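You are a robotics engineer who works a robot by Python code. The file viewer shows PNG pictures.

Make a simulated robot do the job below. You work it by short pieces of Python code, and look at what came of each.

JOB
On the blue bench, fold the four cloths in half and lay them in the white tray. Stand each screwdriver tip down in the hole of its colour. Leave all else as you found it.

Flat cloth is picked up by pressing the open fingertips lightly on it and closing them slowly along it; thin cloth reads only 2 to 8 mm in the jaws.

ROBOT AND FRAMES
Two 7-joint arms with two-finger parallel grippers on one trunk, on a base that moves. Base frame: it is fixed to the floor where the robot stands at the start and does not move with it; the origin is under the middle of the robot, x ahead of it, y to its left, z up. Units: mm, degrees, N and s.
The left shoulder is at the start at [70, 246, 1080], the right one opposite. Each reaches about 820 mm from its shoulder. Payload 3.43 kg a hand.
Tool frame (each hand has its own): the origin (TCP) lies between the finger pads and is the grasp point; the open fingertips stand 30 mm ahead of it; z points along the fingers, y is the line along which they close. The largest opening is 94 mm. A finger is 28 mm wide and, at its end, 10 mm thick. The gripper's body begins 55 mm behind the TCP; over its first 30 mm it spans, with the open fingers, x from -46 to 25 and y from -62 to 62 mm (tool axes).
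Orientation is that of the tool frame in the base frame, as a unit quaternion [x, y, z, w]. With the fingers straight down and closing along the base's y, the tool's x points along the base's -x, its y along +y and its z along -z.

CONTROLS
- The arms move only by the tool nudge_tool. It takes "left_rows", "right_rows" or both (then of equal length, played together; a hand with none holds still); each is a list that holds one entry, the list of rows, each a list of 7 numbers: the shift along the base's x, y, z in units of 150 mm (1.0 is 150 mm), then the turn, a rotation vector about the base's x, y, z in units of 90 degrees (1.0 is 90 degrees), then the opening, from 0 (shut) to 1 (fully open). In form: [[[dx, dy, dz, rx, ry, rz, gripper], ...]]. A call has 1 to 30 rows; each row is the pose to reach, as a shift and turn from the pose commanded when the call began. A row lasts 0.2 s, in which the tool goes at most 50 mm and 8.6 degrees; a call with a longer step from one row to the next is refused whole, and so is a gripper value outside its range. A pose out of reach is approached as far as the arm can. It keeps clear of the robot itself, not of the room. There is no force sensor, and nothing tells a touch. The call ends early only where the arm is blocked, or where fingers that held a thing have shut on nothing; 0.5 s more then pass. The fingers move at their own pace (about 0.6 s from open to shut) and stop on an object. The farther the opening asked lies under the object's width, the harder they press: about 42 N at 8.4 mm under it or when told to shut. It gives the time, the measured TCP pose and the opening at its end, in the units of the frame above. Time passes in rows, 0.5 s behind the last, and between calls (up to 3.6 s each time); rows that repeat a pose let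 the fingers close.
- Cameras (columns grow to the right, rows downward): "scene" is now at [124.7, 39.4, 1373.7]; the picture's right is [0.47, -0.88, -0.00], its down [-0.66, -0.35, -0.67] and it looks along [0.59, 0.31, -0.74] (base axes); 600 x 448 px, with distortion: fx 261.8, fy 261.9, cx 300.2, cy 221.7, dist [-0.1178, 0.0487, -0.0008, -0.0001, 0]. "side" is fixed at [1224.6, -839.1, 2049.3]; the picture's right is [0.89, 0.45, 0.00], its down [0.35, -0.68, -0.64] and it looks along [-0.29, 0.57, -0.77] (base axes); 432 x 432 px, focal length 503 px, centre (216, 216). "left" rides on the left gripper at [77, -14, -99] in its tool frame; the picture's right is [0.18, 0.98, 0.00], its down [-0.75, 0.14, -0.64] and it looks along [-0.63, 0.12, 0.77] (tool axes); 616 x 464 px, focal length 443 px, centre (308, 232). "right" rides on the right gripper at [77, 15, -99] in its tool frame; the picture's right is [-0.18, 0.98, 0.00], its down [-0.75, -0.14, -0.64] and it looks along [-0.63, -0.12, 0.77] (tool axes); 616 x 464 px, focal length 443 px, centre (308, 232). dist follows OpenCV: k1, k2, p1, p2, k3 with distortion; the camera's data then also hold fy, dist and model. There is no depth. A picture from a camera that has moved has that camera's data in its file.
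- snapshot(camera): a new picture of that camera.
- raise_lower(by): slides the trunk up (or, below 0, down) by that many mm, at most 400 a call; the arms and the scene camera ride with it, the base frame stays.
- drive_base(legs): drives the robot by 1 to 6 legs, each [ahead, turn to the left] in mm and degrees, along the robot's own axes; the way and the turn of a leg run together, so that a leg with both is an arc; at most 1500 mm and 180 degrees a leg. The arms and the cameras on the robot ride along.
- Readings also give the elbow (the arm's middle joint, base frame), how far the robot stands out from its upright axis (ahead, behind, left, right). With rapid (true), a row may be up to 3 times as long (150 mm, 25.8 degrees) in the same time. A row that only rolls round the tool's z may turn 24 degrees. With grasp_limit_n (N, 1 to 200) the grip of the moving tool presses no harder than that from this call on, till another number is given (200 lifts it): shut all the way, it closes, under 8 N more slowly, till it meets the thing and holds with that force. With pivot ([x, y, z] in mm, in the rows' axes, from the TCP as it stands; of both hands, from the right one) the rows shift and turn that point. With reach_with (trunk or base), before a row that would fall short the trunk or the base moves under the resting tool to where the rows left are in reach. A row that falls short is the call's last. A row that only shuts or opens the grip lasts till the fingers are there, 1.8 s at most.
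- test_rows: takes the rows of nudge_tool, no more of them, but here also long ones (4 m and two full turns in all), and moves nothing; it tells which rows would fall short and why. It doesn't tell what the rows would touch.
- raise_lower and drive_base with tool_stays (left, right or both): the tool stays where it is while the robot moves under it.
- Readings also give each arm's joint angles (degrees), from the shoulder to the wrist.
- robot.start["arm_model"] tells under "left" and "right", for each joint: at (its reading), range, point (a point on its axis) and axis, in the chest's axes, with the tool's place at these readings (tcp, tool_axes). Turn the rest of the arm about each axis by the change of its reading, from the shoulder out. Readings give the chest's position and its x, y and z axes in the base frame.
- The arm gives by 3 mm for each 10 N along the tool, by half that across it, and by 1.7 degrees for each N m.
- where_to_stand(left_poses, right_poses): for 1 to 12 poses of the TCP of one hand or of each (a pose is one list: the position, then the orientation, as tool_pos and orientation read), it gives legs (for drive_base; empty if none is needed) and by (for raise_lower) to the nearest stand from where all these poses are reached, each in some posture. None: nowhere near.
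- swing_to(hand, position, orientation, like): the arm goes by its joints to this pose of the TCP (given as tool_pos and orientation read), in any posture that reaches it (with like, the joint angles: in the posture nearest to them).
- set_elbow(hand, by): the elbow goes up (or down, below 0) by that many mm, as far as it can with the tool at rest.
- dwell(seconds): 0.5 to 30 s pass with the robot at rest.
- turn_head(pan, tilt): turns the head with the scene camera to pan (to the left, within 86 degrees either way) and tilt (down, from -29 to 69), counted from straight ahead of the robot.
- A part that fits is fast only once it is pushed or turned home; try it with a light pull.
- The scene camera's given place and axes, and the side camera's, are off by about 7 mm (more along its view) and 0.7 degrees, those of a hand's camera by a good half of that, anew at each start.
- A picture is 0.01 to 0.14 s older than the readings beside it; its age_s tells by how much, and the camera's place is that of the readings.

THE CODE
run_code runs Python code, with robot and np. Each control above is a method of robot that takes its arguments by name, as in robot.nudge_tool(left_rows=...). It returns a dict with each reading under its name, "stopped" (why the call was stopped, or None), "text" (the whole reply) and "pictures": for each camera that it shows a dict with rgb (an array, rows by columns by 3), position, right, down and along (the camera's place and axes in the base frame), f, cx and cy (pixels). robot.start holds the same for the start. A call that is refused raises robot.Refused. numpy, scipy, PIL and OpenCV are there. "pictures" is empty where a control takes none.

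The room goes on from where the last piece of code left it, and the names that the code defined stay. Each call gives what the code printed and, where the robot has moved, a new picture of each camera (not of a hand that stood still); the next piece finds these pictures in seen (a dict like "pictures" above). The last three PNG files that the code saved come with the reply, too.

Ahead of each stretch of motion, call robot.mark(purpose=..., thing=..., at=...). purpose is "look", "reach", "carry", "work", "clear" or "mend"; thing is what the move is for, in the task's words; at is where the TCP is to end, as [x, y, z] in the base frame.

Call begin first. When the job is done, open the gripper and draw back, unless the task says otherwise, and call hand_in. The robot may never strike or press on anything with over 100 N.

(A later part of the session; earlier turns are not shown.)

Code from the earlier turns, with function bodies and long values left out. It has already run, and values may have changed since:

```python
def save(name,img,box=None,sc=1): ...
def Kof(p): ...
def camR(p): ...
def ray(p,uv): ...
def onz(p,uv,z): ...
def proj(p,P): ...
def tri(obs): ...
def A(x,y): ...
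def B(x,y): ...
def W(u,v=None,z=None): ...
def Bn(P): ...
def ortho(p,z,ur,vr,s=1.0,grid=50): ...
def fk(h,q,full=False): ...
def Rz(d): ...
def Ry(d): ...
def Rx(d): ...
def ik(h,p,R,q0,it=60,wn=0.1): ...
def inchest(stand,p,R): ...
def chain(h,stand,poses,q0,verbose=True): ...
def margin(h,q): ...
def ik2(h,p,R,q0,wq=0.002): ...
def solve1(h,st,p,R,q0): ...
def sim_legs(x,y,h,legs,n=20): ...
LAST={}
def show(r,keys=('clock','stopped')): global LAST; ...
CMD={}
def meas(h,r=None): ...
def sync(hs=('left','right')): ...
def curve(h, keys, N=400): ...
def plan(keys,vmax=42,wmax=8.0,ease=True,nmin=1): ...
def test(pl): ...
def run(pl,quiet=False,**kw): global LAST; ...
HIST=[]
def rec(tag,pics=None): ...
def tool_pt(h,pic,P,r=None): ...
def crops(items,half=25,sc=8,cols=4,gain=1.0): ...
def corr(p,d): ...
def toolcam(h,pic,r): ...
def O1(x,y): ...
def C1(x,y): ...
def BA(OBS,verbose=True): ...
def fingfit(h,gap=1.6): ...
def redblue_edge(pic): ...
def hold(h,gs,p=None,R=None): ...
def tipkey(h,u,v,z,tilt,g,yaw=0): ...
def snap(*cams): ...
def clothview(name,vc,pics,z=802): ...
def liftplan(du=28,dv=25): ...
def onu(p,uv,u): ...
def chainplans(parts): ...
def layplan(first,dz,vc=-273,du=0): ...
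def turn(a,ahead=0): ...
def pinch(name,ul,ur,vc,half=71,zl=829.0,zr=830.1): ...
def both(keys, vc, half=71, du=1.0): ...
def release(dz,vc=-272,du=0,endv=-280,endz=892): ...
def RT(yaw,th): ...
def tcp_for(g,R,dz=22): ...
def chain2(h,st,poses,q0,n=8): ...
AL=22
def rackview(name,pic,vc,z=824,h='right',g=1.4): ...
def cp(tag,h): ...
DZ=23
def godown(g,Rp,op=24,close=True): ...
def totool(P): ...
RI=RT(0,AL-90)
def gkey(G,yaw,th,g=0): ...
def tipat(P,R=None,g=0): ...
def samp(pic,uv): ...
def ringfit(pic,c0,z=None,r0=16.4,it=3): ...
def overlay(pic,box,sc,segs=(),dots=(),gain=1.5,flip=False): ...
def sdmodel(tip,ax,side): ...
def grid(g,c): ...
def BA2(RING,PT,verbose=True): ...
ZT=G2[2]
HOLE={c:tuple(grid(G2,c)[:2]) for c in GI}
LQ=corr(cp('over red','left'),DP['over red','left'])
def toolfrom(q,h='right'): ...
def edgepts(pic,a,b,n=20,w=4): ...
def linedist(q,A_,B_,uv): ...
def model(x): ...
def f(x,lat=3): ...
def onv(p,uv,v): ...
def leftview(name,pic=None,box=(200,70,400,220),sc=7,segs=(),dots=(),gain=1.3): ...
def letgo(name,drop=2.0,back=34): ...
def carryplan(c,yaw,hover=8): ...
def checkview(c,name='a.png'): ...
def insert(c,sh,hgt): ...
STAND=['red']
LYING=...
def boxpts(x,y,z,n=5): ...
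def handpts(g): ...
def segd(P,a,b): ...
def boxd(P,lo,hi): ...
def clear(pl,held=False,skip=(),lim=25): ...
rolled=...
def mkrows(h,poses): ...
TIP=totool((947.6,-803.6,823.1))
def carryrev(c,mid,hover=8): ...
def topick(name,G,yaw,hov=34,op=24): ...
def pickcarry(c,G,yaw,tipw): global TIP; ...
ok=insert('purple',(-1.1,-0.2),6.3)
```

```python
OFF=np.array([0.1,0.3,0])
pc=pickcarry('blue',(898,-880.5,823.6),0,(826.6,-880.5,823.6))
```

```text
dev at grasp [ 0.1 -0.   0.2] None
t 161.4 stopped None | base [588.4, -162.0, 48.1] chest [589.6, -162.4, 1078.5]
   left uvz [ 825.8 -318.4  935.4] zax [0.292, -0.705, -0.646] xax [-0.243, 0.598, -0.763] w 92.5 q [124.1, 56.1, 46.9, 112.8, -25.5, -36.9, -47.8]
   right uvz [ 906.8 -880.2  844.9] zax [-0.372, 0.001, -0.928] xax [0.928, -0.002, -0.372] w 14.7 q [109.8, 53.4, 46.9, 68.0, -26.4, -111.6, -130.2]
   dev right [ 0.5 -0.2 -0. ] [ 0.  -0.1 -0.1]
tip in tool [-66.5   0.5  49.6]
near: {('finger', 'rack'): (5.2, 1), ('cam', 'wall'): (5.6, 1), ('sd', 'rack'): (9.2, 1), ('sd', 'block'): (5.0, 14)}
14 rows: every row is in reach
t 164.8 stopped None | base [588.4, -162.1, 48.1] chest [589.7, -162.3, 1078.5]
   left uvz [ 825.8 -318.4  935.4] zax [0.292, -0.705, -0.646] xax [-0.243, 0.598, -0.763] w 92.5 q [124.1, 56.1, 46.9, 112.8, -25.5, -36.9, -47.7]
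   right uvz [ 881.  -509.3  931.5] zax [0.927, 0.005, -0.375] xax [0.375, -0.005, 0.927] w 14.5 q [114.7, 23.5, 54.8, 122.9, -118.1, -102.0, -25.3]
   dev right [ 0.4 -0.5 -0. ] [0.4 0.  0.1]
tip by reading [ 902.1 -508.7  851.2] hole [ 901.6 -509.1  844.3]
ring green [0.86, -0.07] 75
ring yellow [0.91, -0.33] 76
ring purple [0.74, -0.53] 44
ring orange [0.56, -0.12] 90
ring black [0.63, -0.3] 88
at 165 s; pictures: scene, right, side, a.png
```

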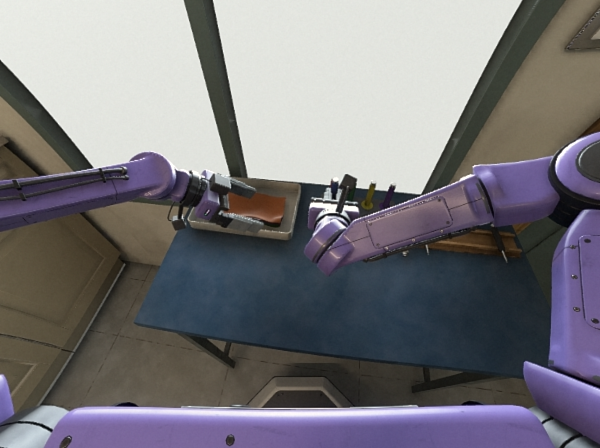

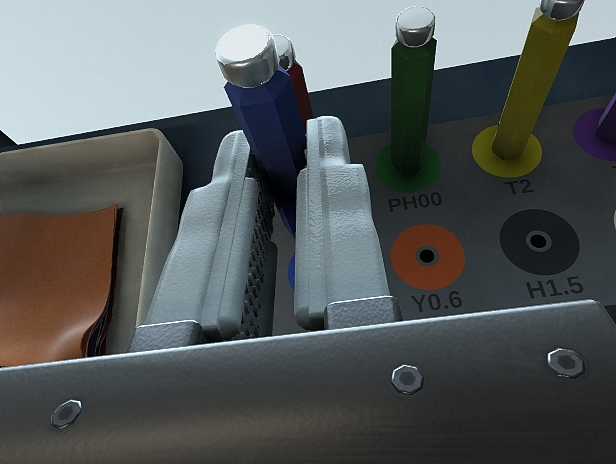

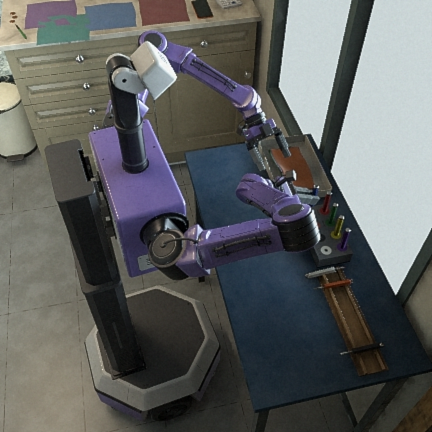

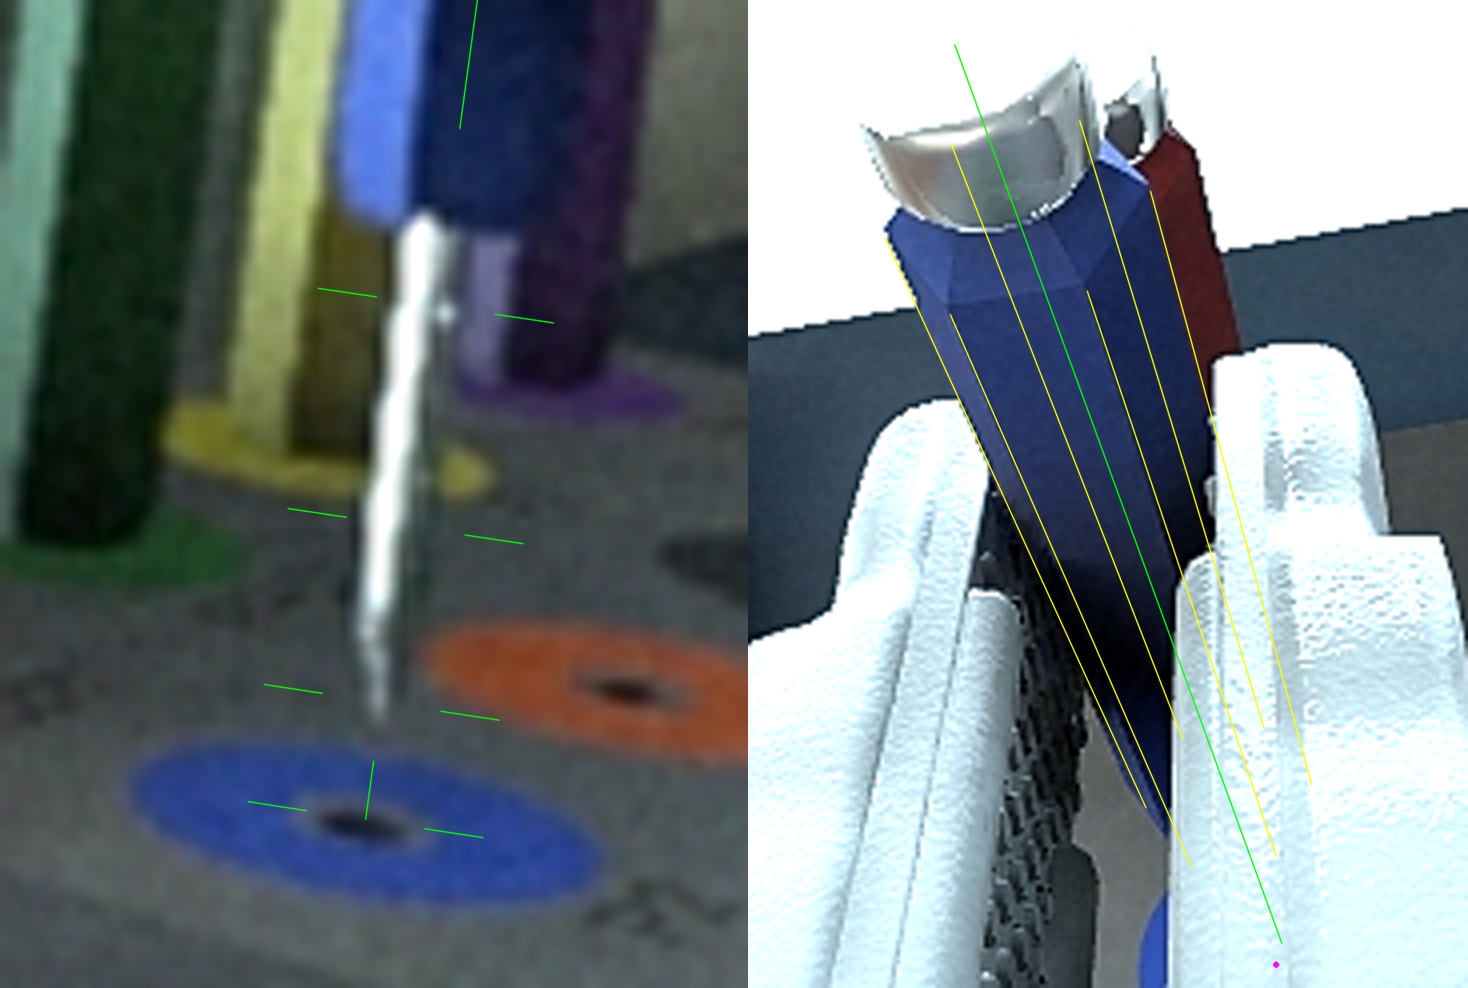

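```python
ok=insert('blue',(0.2,0.3),7.0)
if ok:
    r=letgo('blue',drop=0);STAND.append('blue')
    def topick(name,G,yaw,hov=34,op=24,du=-10):
        p,R=CMD['right'];G0=p+DZ*R[:,2];f=lambda s:G0[1]+(G[1]-G0[1])*s
        ks=[gkey((G0[0]-4,f(0.24),max(G0[2]+16,914)),0,-54,op),gkey((0.45*G0[0]+0.55*G[0]+du,f(0.8),915),yaw*.6,-8,op),gkey((G[0],G[1],G[2]+hov),yaw,AL,op)]
        pl=plan({'right':ks},vmax=44);clear(pl);t=test(pl)
        return pl if 'every row' in t['text'] else None
    pl=topick('orange',(898,-759.9,823.6),0,hov=40)
```

```text
dev 5 mm in [0.6 0.1 0.4]
dev down [ 0.6 -0.  -0.1]
t 168.7 stopped None | base [588.4, -162.0, 48.1] chest [589.5, -162.4, 1078.3]
   left uvz [ 825.8 -318.2  935.4] zax [0.292, -0.705, -0.646] xax [-0.243, 0.598, -0.763] w 92.5 q [124.1, 56.1, 46.9, 112.8, -25.5, -36.9, -47.7]
   right uvz [ 847.3 -509.1  900.3] zax [0.927, 0.004, -0.374] xax [0.374, -0.004, 0.927] w 24.6 q [110.7, 20.8, 53.3, 126.2, -117.3, -110.2, -16.3]
   dev right [ 0.5 -0.5  0.3] [ 0.3 -0.   0.1]
near: {('finger', 'st blue'): (14.4, 1), ('finger', 'ly white'): (15.6, 13), ('cam', 'wall'): (5.3, 13), ('finger', 'ly orange'): (22.9, 13), ('body', 'wall'): (23.5, 13)}
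13 rows: every row is in reach
at 169 s; pictures: scene, right, side, b.png
```

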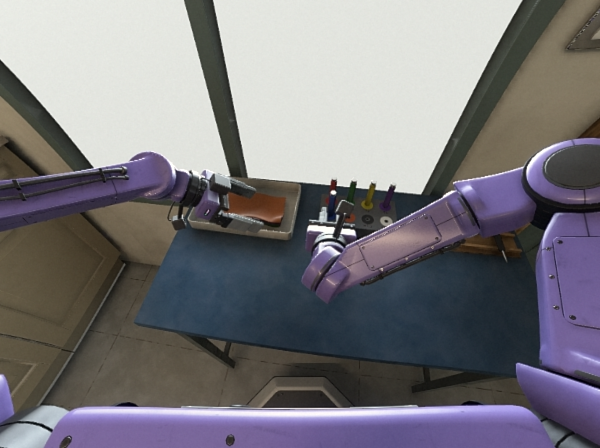

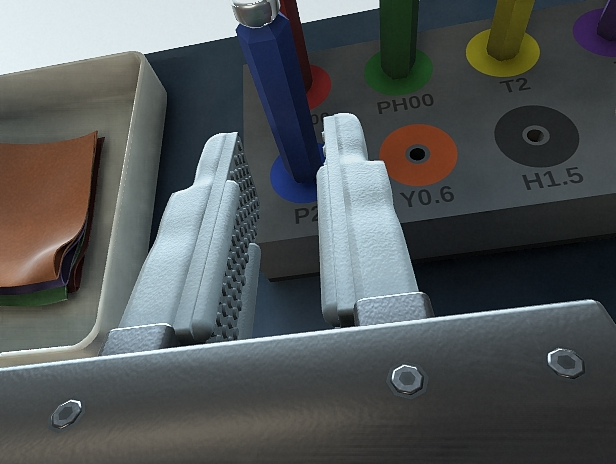

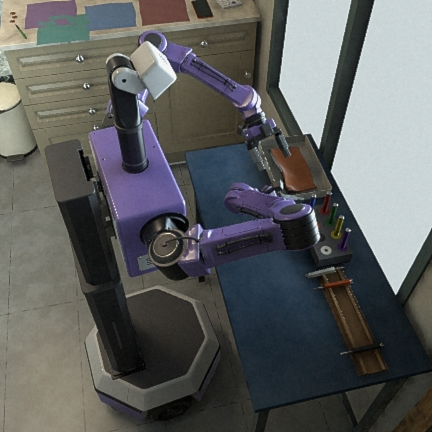

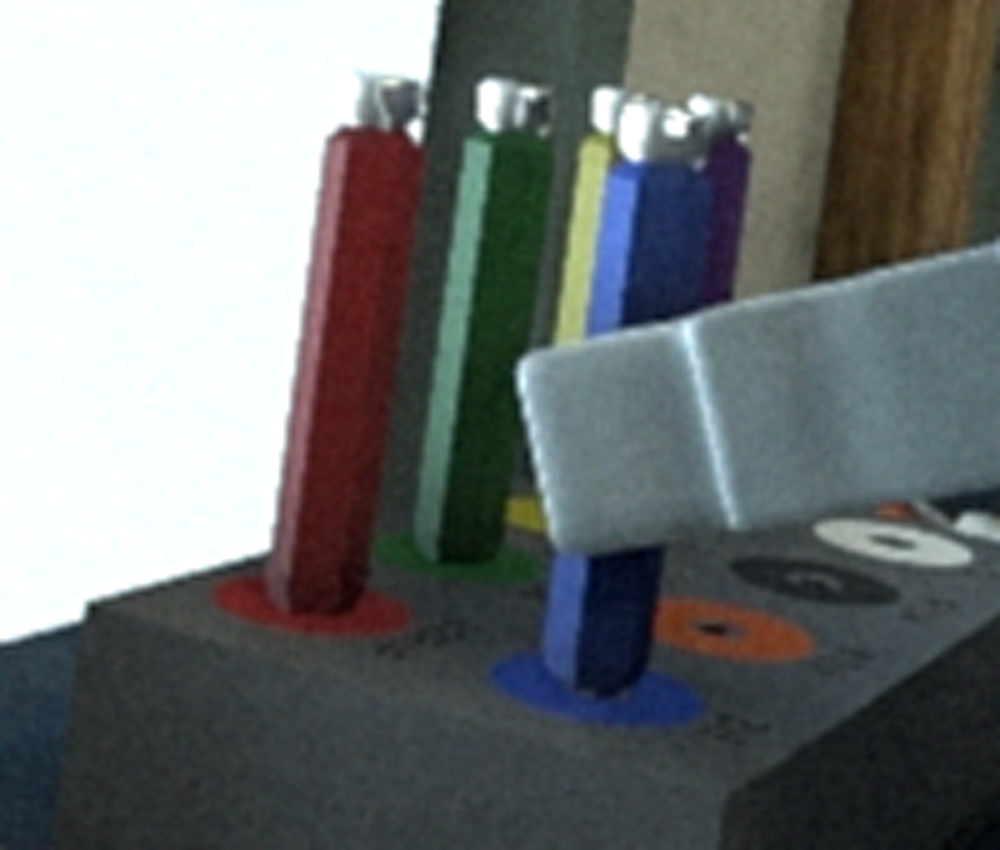

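```python
robot.mark(purpose='reach',thing='orange screwdriver',at=W(tcp_for((898,-759.9,823.6),RT(0,AL),DZ)).tolist())
r=run(pl)
pc=snap('left','right');rec('hover orange sd',pc)
rackview('a.png',pc['right'],-760,823.6)
```

```text
t 172.0 stopped None | base [588.4, -162.1, 48.1] chest [589.6, -162.4, 1078.9]
   left uvz [ 825.8 -318.4  935.4] zax [0.292, -0.705, -0.646] xax [-0.243, 0.598, -0.763] w 92.5 q [124.1, 56.1, 46.9, 112.8, -25.5, -36.8, -47.8]
   right uvz [ 906.7 -760.2  884.9] zax [-0.372, 0.006, -0.928] xax [0.928, 0.003, -0.372] w 24.6 q [112.3, 45.3, 51.9, 75.6, -20.7, -113.2, -114.5]
   dev right [ 0.1 -0.3 -0. ] [ 0.4 -0.2  0. ]
at 172 s; pictures: scene, right, side, a.png
```

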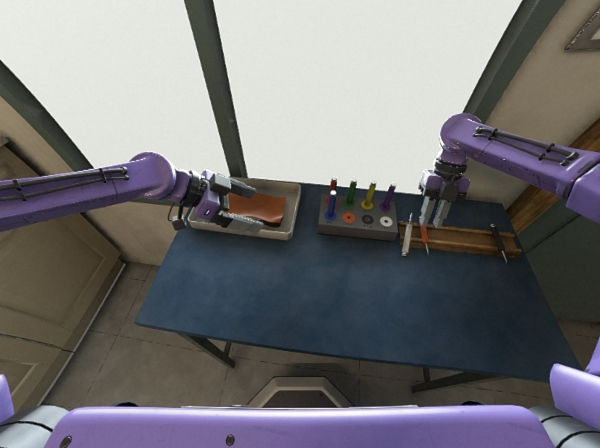

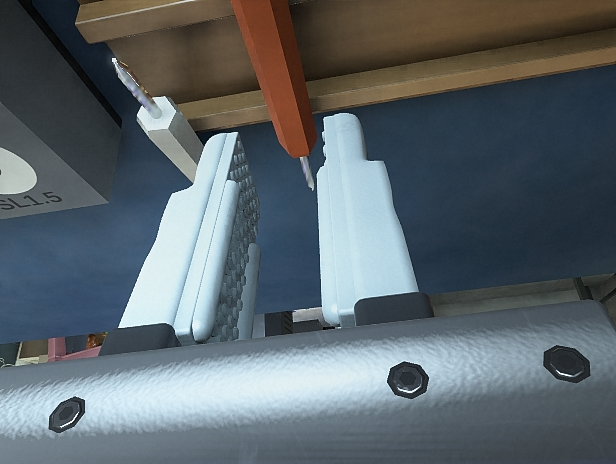

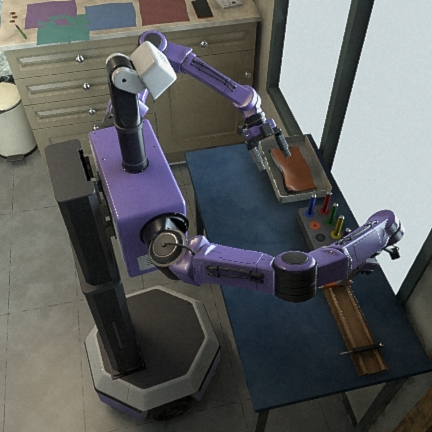

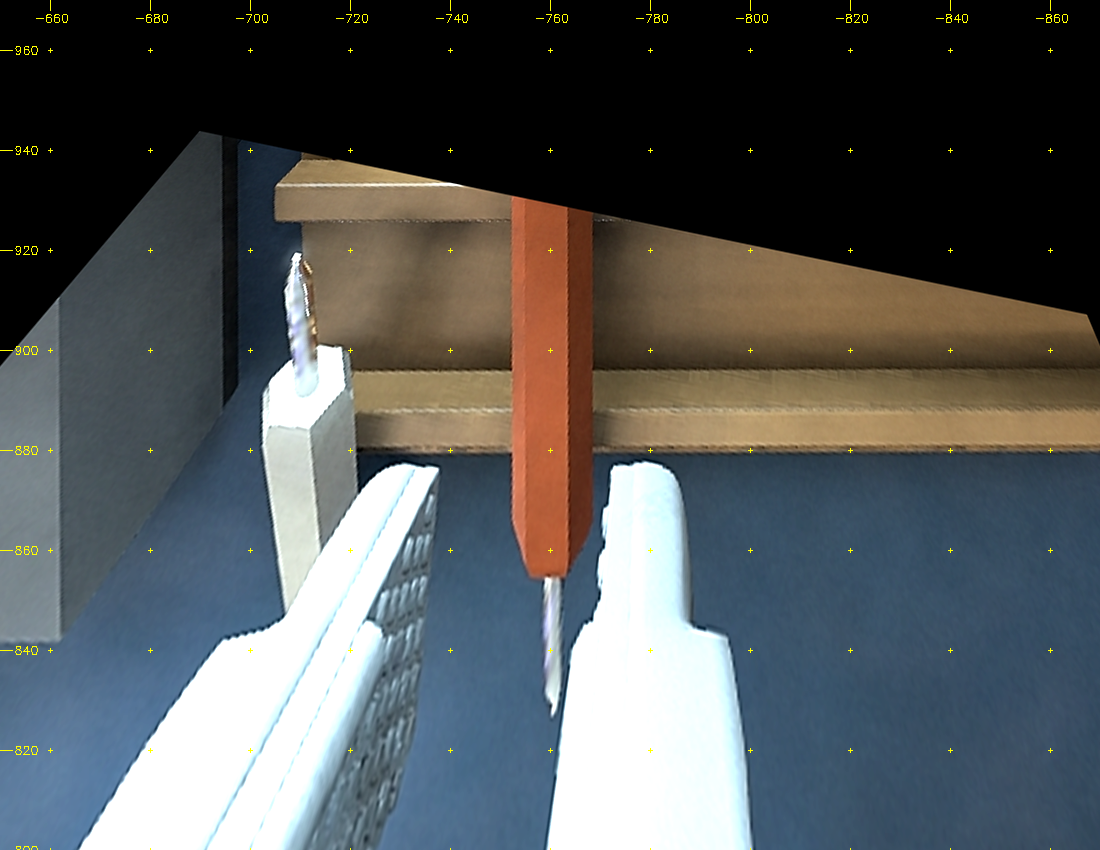

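```python
H={x['tag']:x for x in HIST}
ob=[(cp('hover orange sd','right'),(113,58)),(cp('hover yellow sd','right'),(497,209)),(cp('grasp yellow sd','right'),(527,287)),(LQ,(400-1172/7-.5,260-768/7-.5))]
P,e=tri(ob);WT=Bn(P);print('white tip',WT,e)
ob=[(cp('hover red sd','right'),(89,200)),(cp('turned orange','left'),(79,98)),(cp('hover purple','right'),(75,258)),(cp('hover purple','left'),(484,291)),(cp('grasp red sd','right'),(85,283))]
P,e=tri(ob);WC=Bn(P);print('white cap',WC,e,np.linalg.norm(WT-WC))
LYING['white']=(tuple(WC),tuple(WT))
OFF=np.array([0.3,0.5,0])
r=godown((898,-760.4,823.6),RT(0,AL),op=23)
TIP=totool((826.6,-760.4,823.6));print(TIP);TIP[1]=0;LYING.pop('orange')
p,R=CMD['right'];end=tipat(np.array([*HOLE['orange'],ZT+7])+OFF)
pl=plan({'right':[(p+[0,0,40],R,0),gkey((890,-735,918),0,-8),gkey((886,-640,942),0,-47),(end[0]+[-2,-5,12],RI,0),end]},vmax=42)
clear(pl,held=True);t=test(pl)
```

```text
white tip [ 938.9 -723.6  848.7] [5.27, 0.23, 0.98, 0.91]
white cap [ 828.4 -706.4  809.5] [3.5, 5.32, 4.89, 6.44, 6.57] 118.52536546763476
dev at grasp [ 0.6 -0.4 -0. ] None
t 174.6 stopped None | base [588.4, -162.0, 48.1] chest [589.7, -162.3, 1078.9]
   left uvz [ 825.9 -318.3  935.4] zax [0.292, -0.705, -0.646] xax [-0.243, 0.598, -0.763] w 92.5 q [124.1, 56.1, 46.9, 112.8, -25.5, -36.9, -47.8]
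   right uvz [ 906.8 -760.7  844.7] zax [-0.377, 0.002, -0.926] xax [0.926, 0.002, -0.377] w 14.5 q [107.6, 44.4, 51.5, 74.1, -24.3, -107.9, -118.1]
   dev right [ 0.3 -0.4 -0.2] [0.2 0.2 0.1]
[-66.3  -0.3  49.8]
near: {('finger', 'bench'): (21.1, 1), ('finger', 'rack'): (5.1, 1), ('finger', 'ly white'): (7.2, 1), ('body', 'wall'): (23.6, 1), ('cam', 'wall'): (5.4, 1), ('sd', 'bench'): (24.8, 1), ('sd', 'rack'): (8.8, 1), ('sd', 'ly white'): (20.9, 1), ('sd', 'block'): (5.0, 14), ('finger', 'st blue'): (15.2, 14)}
14 rows: every row is in reach
at 175 s; pictures: scene, right, side
```

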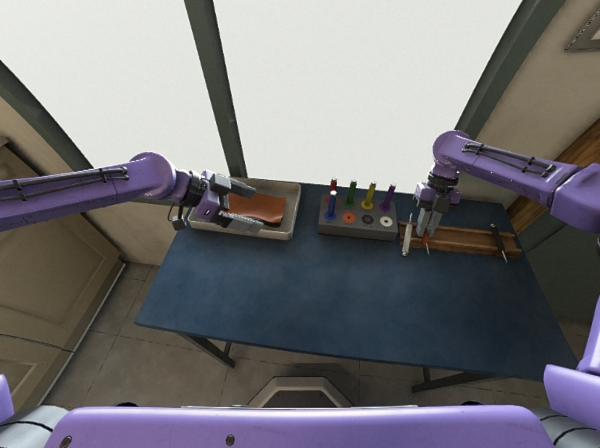

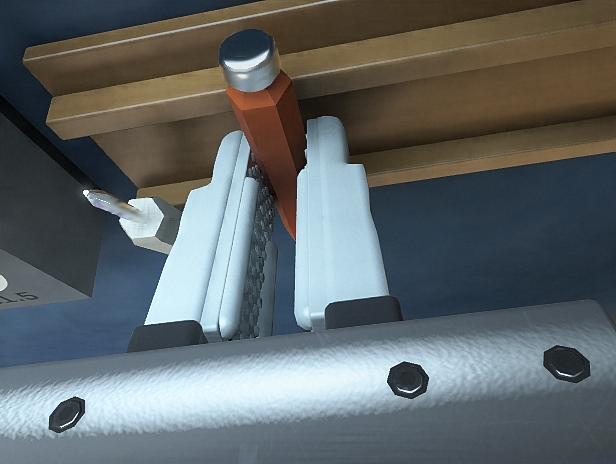

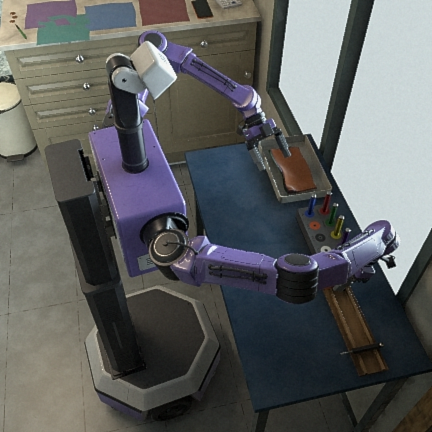

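```python
rec('grasp orange sd')
robot.mark(purpose='carry',thing='orange screwdriver to the orange hole',at=W(tipat((*HOLE['orange'],ZT-33))[0]).tolist())
r=run(pl);pc=checkview('orange')
```

```text
t 178.0 stopped None | base [588.4, -162.1, 48.1] chest [589.5, -162.3, 1078.4]
   left uvz [ 825.8 -318.2  935.4] zax [0.292, -0.705, -0.646] xax [-0.243, 0.598, -0.763] w 92.5 q [124.1, 56.1, 46.9, 112.8, -25.5, -36.9, -47.7]
   right uvz [ 881.  -557.5  931.5] zax [0.926, 0.01, -0.378] xax [0.378, -0.004, 0.926] w 14.5 q [115.0, 34.8, 52.7, 129.4, -125.1, -99.7, -29.6]
   dev right [ 0.1 -0.7  0.1] [0.4 0.2 0.4]
tip by reading [ 902.  -556.8  851.3] hole [ 901.9 -557.3  844.3]
ring yellow [0.99, -0.28] 73
ring purple [0.79, -0.53] 76
ring black [0.73, -0.32] 86
ring white [0.56, -0.51] 90
at 178 s; pictures: scene, right, side, a.png
```

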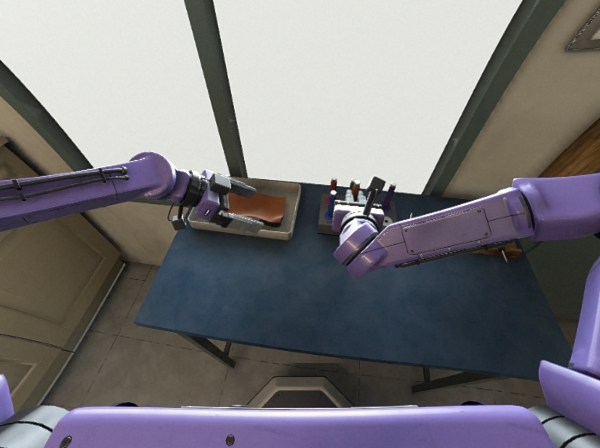

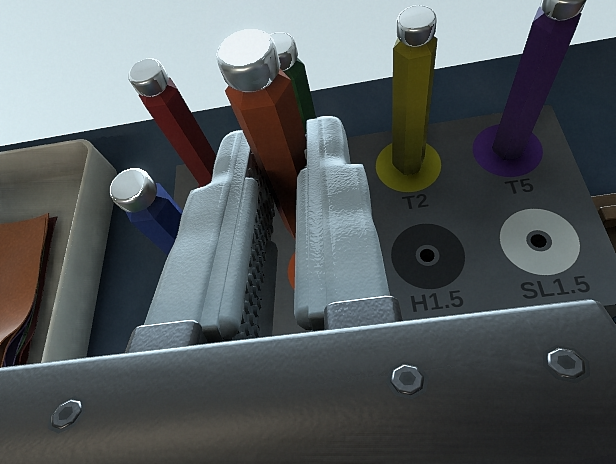

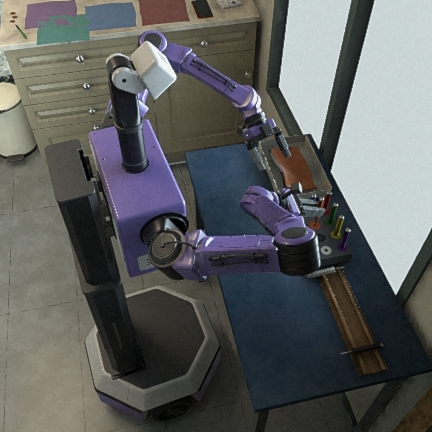

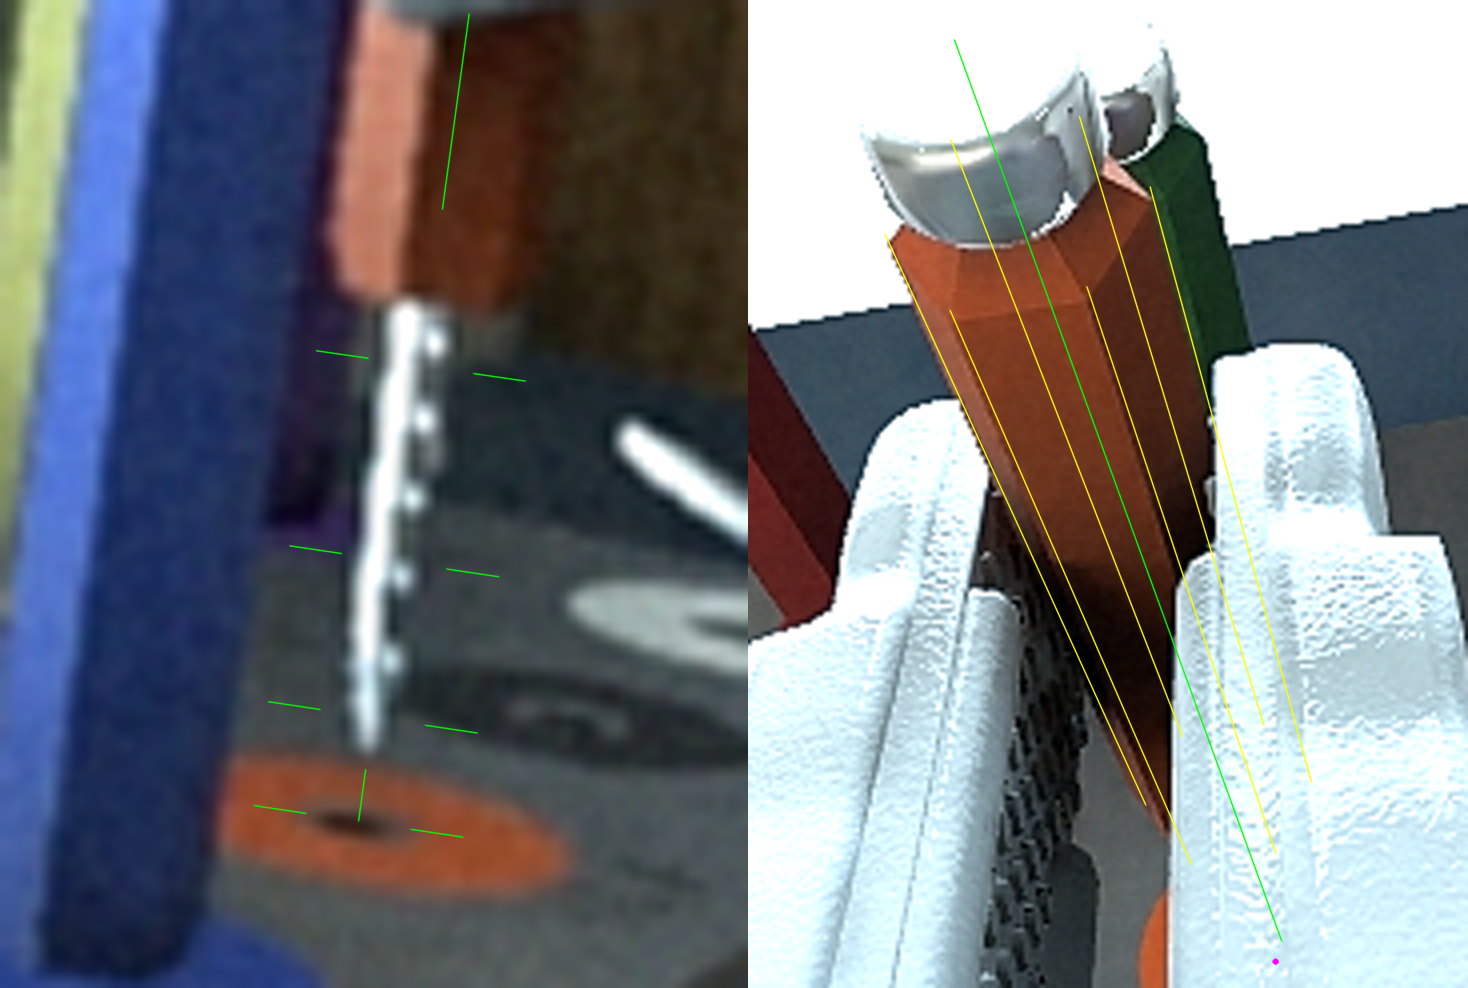

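```python
ok=insert('orange',(0.0,0.2),5.9)
if ok:
    r=letgo('orange',drop=0);STAND.append('orange')
    pl=topick('black',(898,-960.5,823.6),0)
    if pl:
        robot.mark(purpose='reach',thing='black screwdriver',at=W(tcp_for((898,-960.5,823.6),RT(0,AL),DZ)).tolist())
        r=run(pl)
        pc=snap('left','right');rec('hover black sd',pc)
        rackview('a.png',pc['right'],-940,823.6,g=1.8);q=leftview('b.png',pc['left'],box=(170,70,400,240),sc=5)
```

```text
dev 5 mm in [ 0.7 -0.6  0.3]
dev down [ 0.6 -0.4  0.5]
t 182.1 stopped None | base [588.5, -162.0, 48.1] chest [589.4, -162.3, 1077.6]
   left uvz [ 825.8 -318.2  935.5] zax [0.292, -0.705, -0.646] xax [-0.243, 0.598, -0.763] w 92.5 q [124.2, 56.1, 46.9, 112.8, -25.5, -37.0, -47.7]
   right uvz [ 846.9 -556.8  901.4] zax [0.927, -0.003, -0.376] xax [0.376, 0.0, 0.927] w 24.6 q [109.8, 32.6, 52.0, 132.8, -124.3, -109.7, -21.0]
   dev right [-0.  -0.2  0.4] [-0.1  0.1 -0.2]
near: {('finger', 'st orange'): (14.6, 1), ('finger', 'ly black'): (17.8, 13), ('cam', 'wall'): (5.3, 13), ('body', 'wall'): (23.5, 13)}
13 rows: every row is in reach
t 185.3 stopped None | base [588.5, -162.1, 48.1] chest [589.5, -162.6, 1078.1]
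   left uvz [ 825.6 -318.5  935.6] zax [0.291, -0.705, -0.646] xax [-0.242, 0.599, -0.763] w 92.5 q [124.2, 56.1, 46.9, 112.8, -25.5, -36.9, -47.7]
   right uvz [ 906.9 -961.4  879.3] zax [-0.374, 0.002, -0.927] xax [0.927, -0.004, -0.374] w 24.6 q [114.6, 54.8, 40.2, 57.7, -21.3, -118.4, -139.2]
   dev right [ 0.3 -0.9  0.4] [ 0.  -0.  -0.3]
at 185 s; pictures: scene, right, side, a.png, b.png
```

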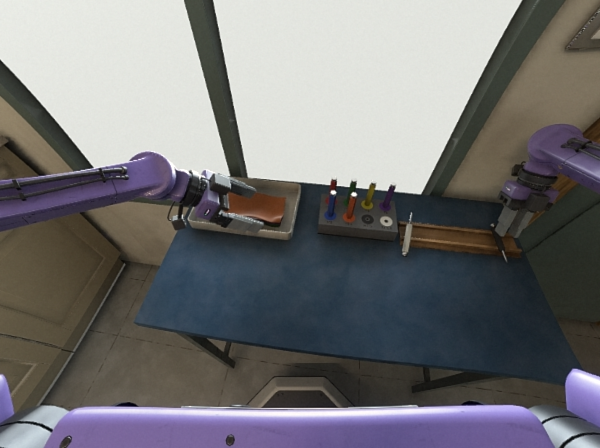

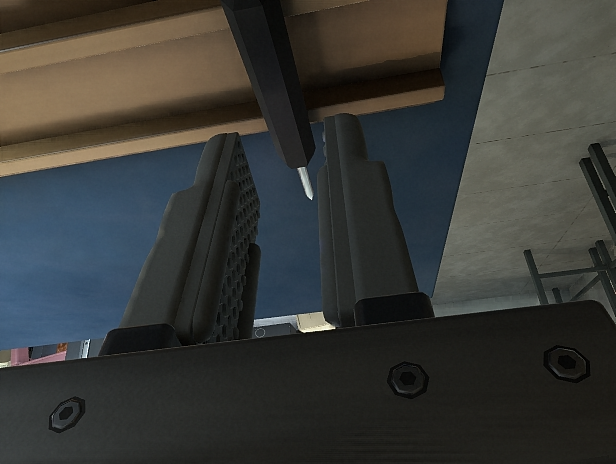

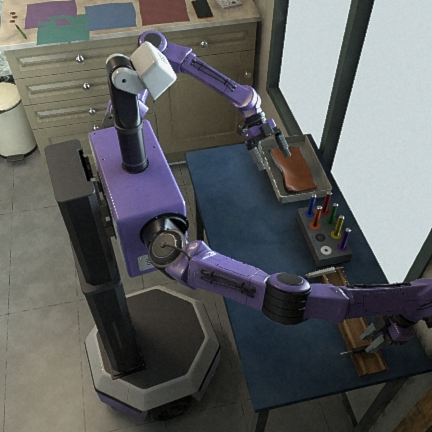

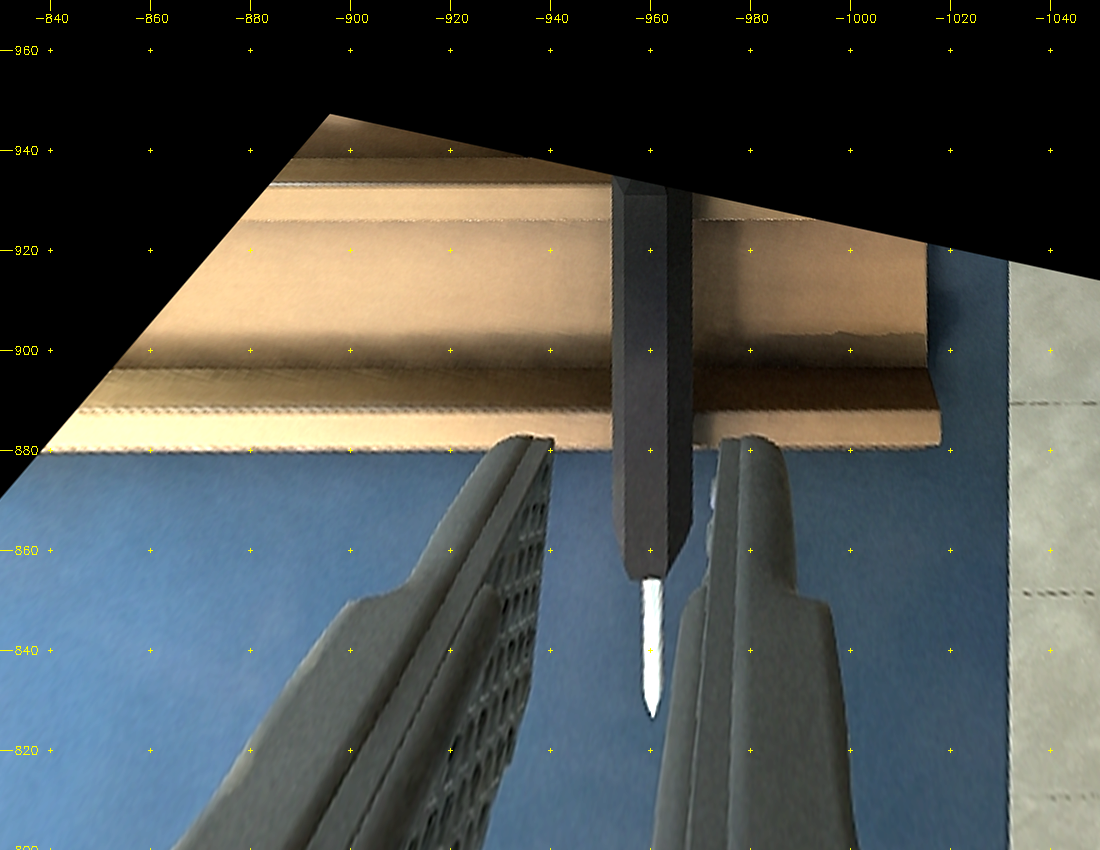

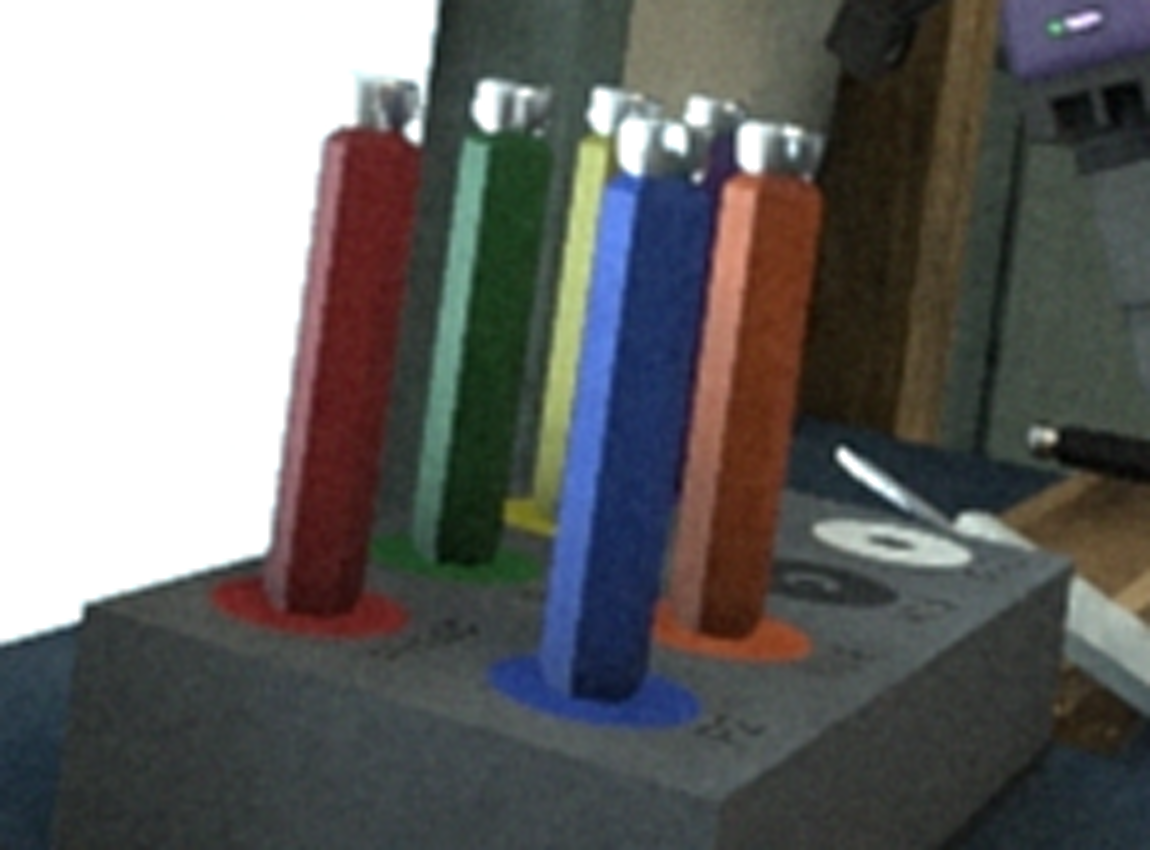

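```python
OFF=np.array([0.2,0.5,0])
pc=pickcarry('black',(898,-960.5,823.6),0,(826.3,-960.5,823.6))
```

```text
dev at grasp [ 0.5 -0.5  0.1] None
t 187.5 stopped None | base [588.5, -162.1, 48.1] chest [589.7, -162.4, 1078.1]
   left uvz [ 825.8 -318.4  935.4] zax [0.292, -0.705, -0.646] xax [-0.243, 0.598, -0.763] w 92.5 q [124.2, 56.1, 46.9, 112.8, -25.5, -36.9, -47.7]
   right uvz [ 907.  -960.6  844.7] zax [-0.374, 0.002, -0.927] xax [0.927, -0.002, -0.374] w 14.7 q [110.0, 54.3, 40.5, 56.9, -23.8, -112.7, -142.6]
   dev right [ 0.6 -0.7 -0.2] [ 0.  -0.  -0.2]
tip in tool [-66.9   0.1  49.7]
near: {('finger', 'rack'): (5.1, 1), ('cam', 'wall'): (5.6, 1), ('sd', 'rack'): (9.2, 1), ('sd', 'block'): (5.0, 14)}
14 rows: every row is in reach
t 190.9 stopped None | base [588.5, -162.1, 48.1] chest [589.6, -162.5, 1078.5]
   left uvz [ 825.8 -318.5  935.6] zax [0.291, -0.705, -0.646] xax [-0.242, 0.599, -0.763] w 92.5 q [124.1, 56.1, 46.9, 112.8, -25.5, -36.9, -47.8]
   right uvz [ 881.5 -605.4  932.2] zax [0.927, 0.0, -0.376] xax [0.376, -0.002, 0.927] w 14.5 q [117.7, 45.2, 48.1, 134.3, -132.1, -95.4, -34.4]
   dev right [ 0.1 -0.4  0.3] [ 0.1  0.1 -0. ]
tip by reading [ 902.4 -605.3  851.5] hole [ 902.3 -605.5  844.3]
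ring purple [0.52, 0.03] 59
ring white [0.31, -0.02] 90
at 191 s; pictures: scene, right, side, a.png
```

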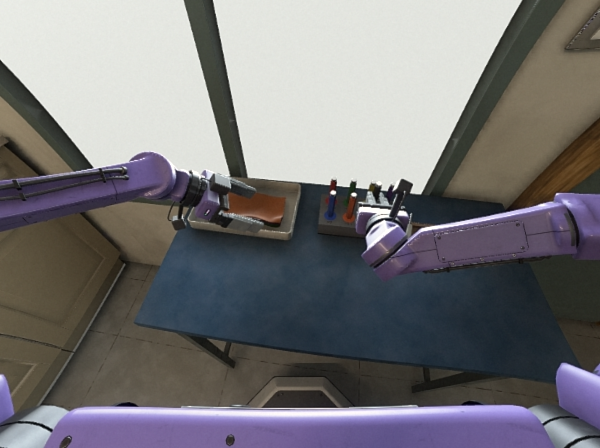

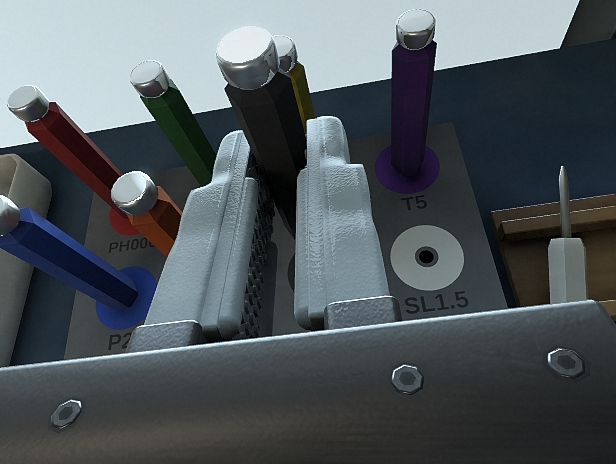

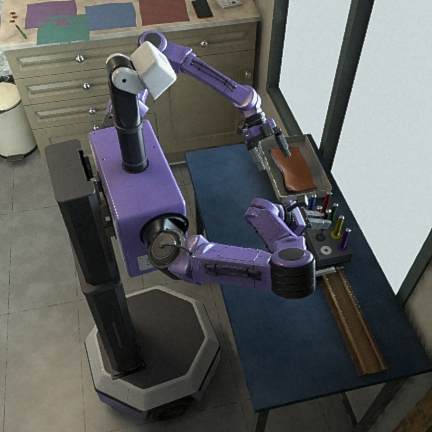

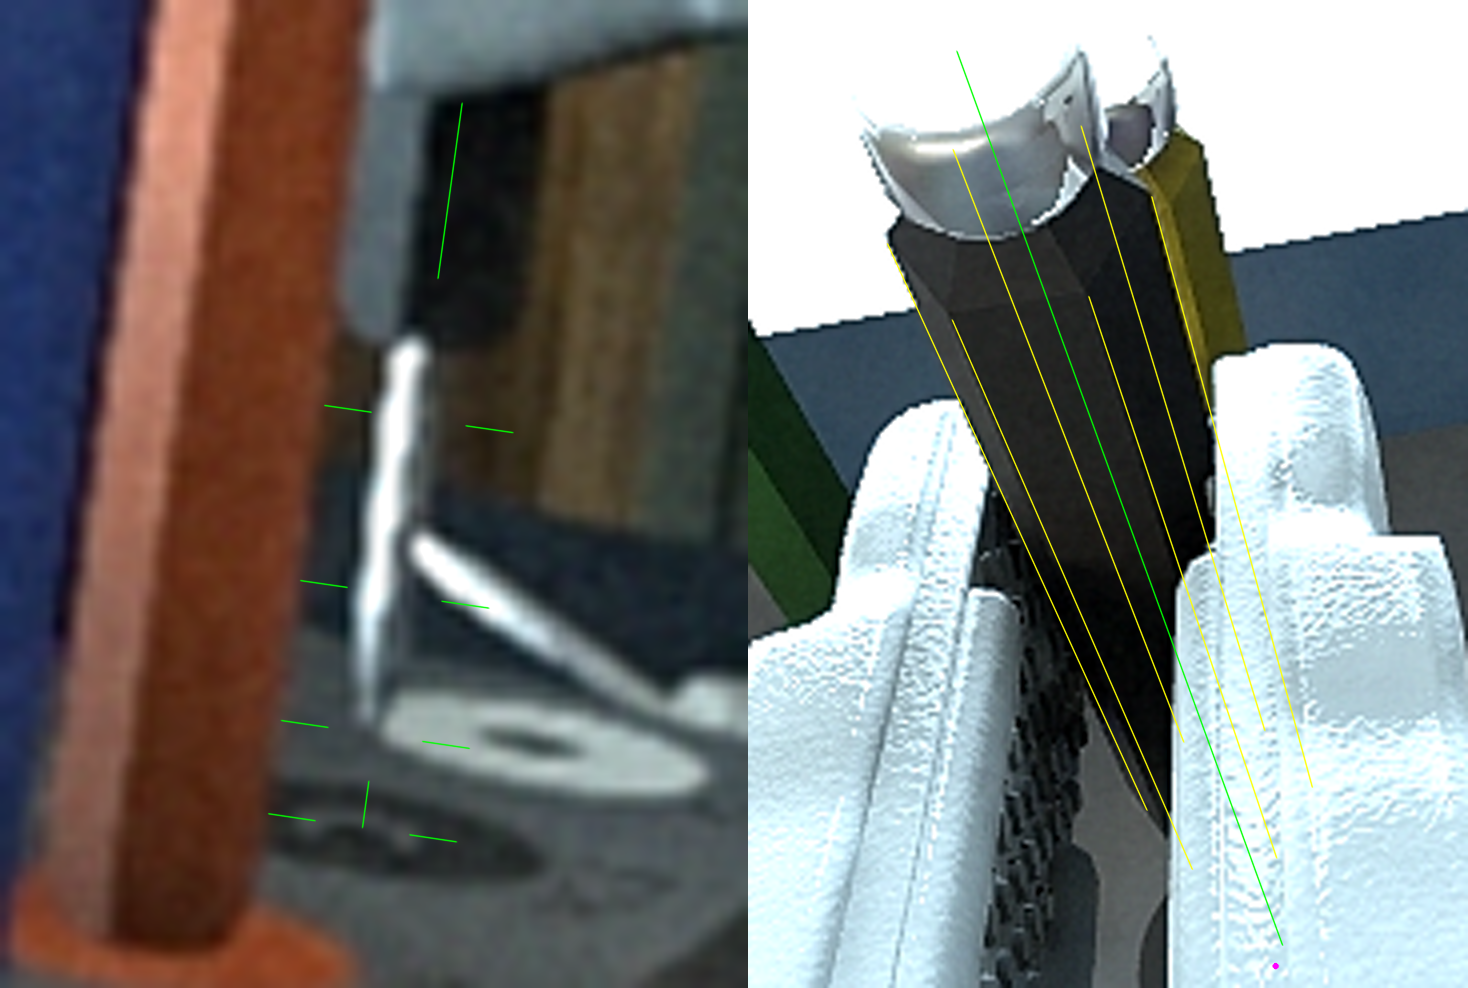

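```python
ok=insert('black',(-0.1,0.3),8.4)
if ok:
    r=letgo('black',drop=0);STAND.append('black')
    pc=snap('right');rec('back black',pc)
    H={x['tag']:x for x in HIST}
    ob=[(cp('hover orange sd','right'),(113,58.5)),(cp('hover yellow sd','right'),(497,209)),(cp('grasp yellow sd','right'),(527,287)),(cp('over black','right'),(562,165.5)),(cp('grasp orange sd','right'),(84,192)),(LQ,(400-1172/7-.5,260-768/7-.5))]
    P,e=tri(ob);WT=Bn(P);print('white tip',WT,e)
    ax=(WT-WC)/np.linalg.norm(WT-WC);wy=np.degrees(np.arctan2(ax[1],ax[0]));wp=np.degrees(np.arcsin(ax[2]));print(wy,wp)
    Gw=WT-83*ax;Rw=RT(180+wy,AL+wp);print(Gw,Rw.T@ax)
    hovw=tcp_for(Gw,Rw,DZ)+[-12,2,36]
    pl=plan({'right':[(np.array([830,-640,922]),rolled(-62,40),24),(np.array([826,-690,915]),rolled(-52,112,-5),23),(hovw,Rw,23)]},vmax=44,wmax=8.4)
    clear(pl);t=test(pl)
```

```text
dev 5 mm in [ 0.  -0.6  0.2]
dev down [ 0.7 -0.3  0.8]
t 194.8 stopped None | base [588.5, -162.1, 48.1] chest [589.7, -162.3, 1078.4]
   left uvz [ 825.8 -318.3  935.4] zax [0.292, -0.705, -0.646] xax [-0.243, 0.598, -0.763] w 92.5 q [124.1, 56.1, 46.9, 112.8, -25.5, -36.9, -47.8]
   right uvz [ 847.7 -605.3  899.3] zax [0.927, 0.0, -0.376] xax [0.376, -0.002, 0.927] w 24.6 q [112.4, 43.5, 46.2, 138.0, -134.0, -104.0, -25.9]
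   dev right [ 0.3 -0.6  0.3] [ 0.1  0.1 -0. ]
white tip [ 938.3 -723.5  848.7] [3.87, 1.09, 1.06, 2.71, 5.16, 1.26]
-8.791302368292678 19.39765954903516
[ 861.  -711.5  821.1] [-0.9  0.   0.4]
near: {('finger', 'st black'): (17.5, 1), ('finger', 'block'): (19.6, 24), ('finger', 'ly white'): (21.1, 24)}
24 rows: right hand would fall short: row 5, 6, 7, 8, 9, 10, 11, 12, 13, 14, 15, 16, 17 (row 5: joint 4 at its end (1 is at the shoulder); short by 8.0 mm and 8.0 degrees; another posture of the arm reaches the last pose; with reach_with the robot looks for a place from which the rows are in reach)
at 195 s; pictures: scene, right, side, b.png
```

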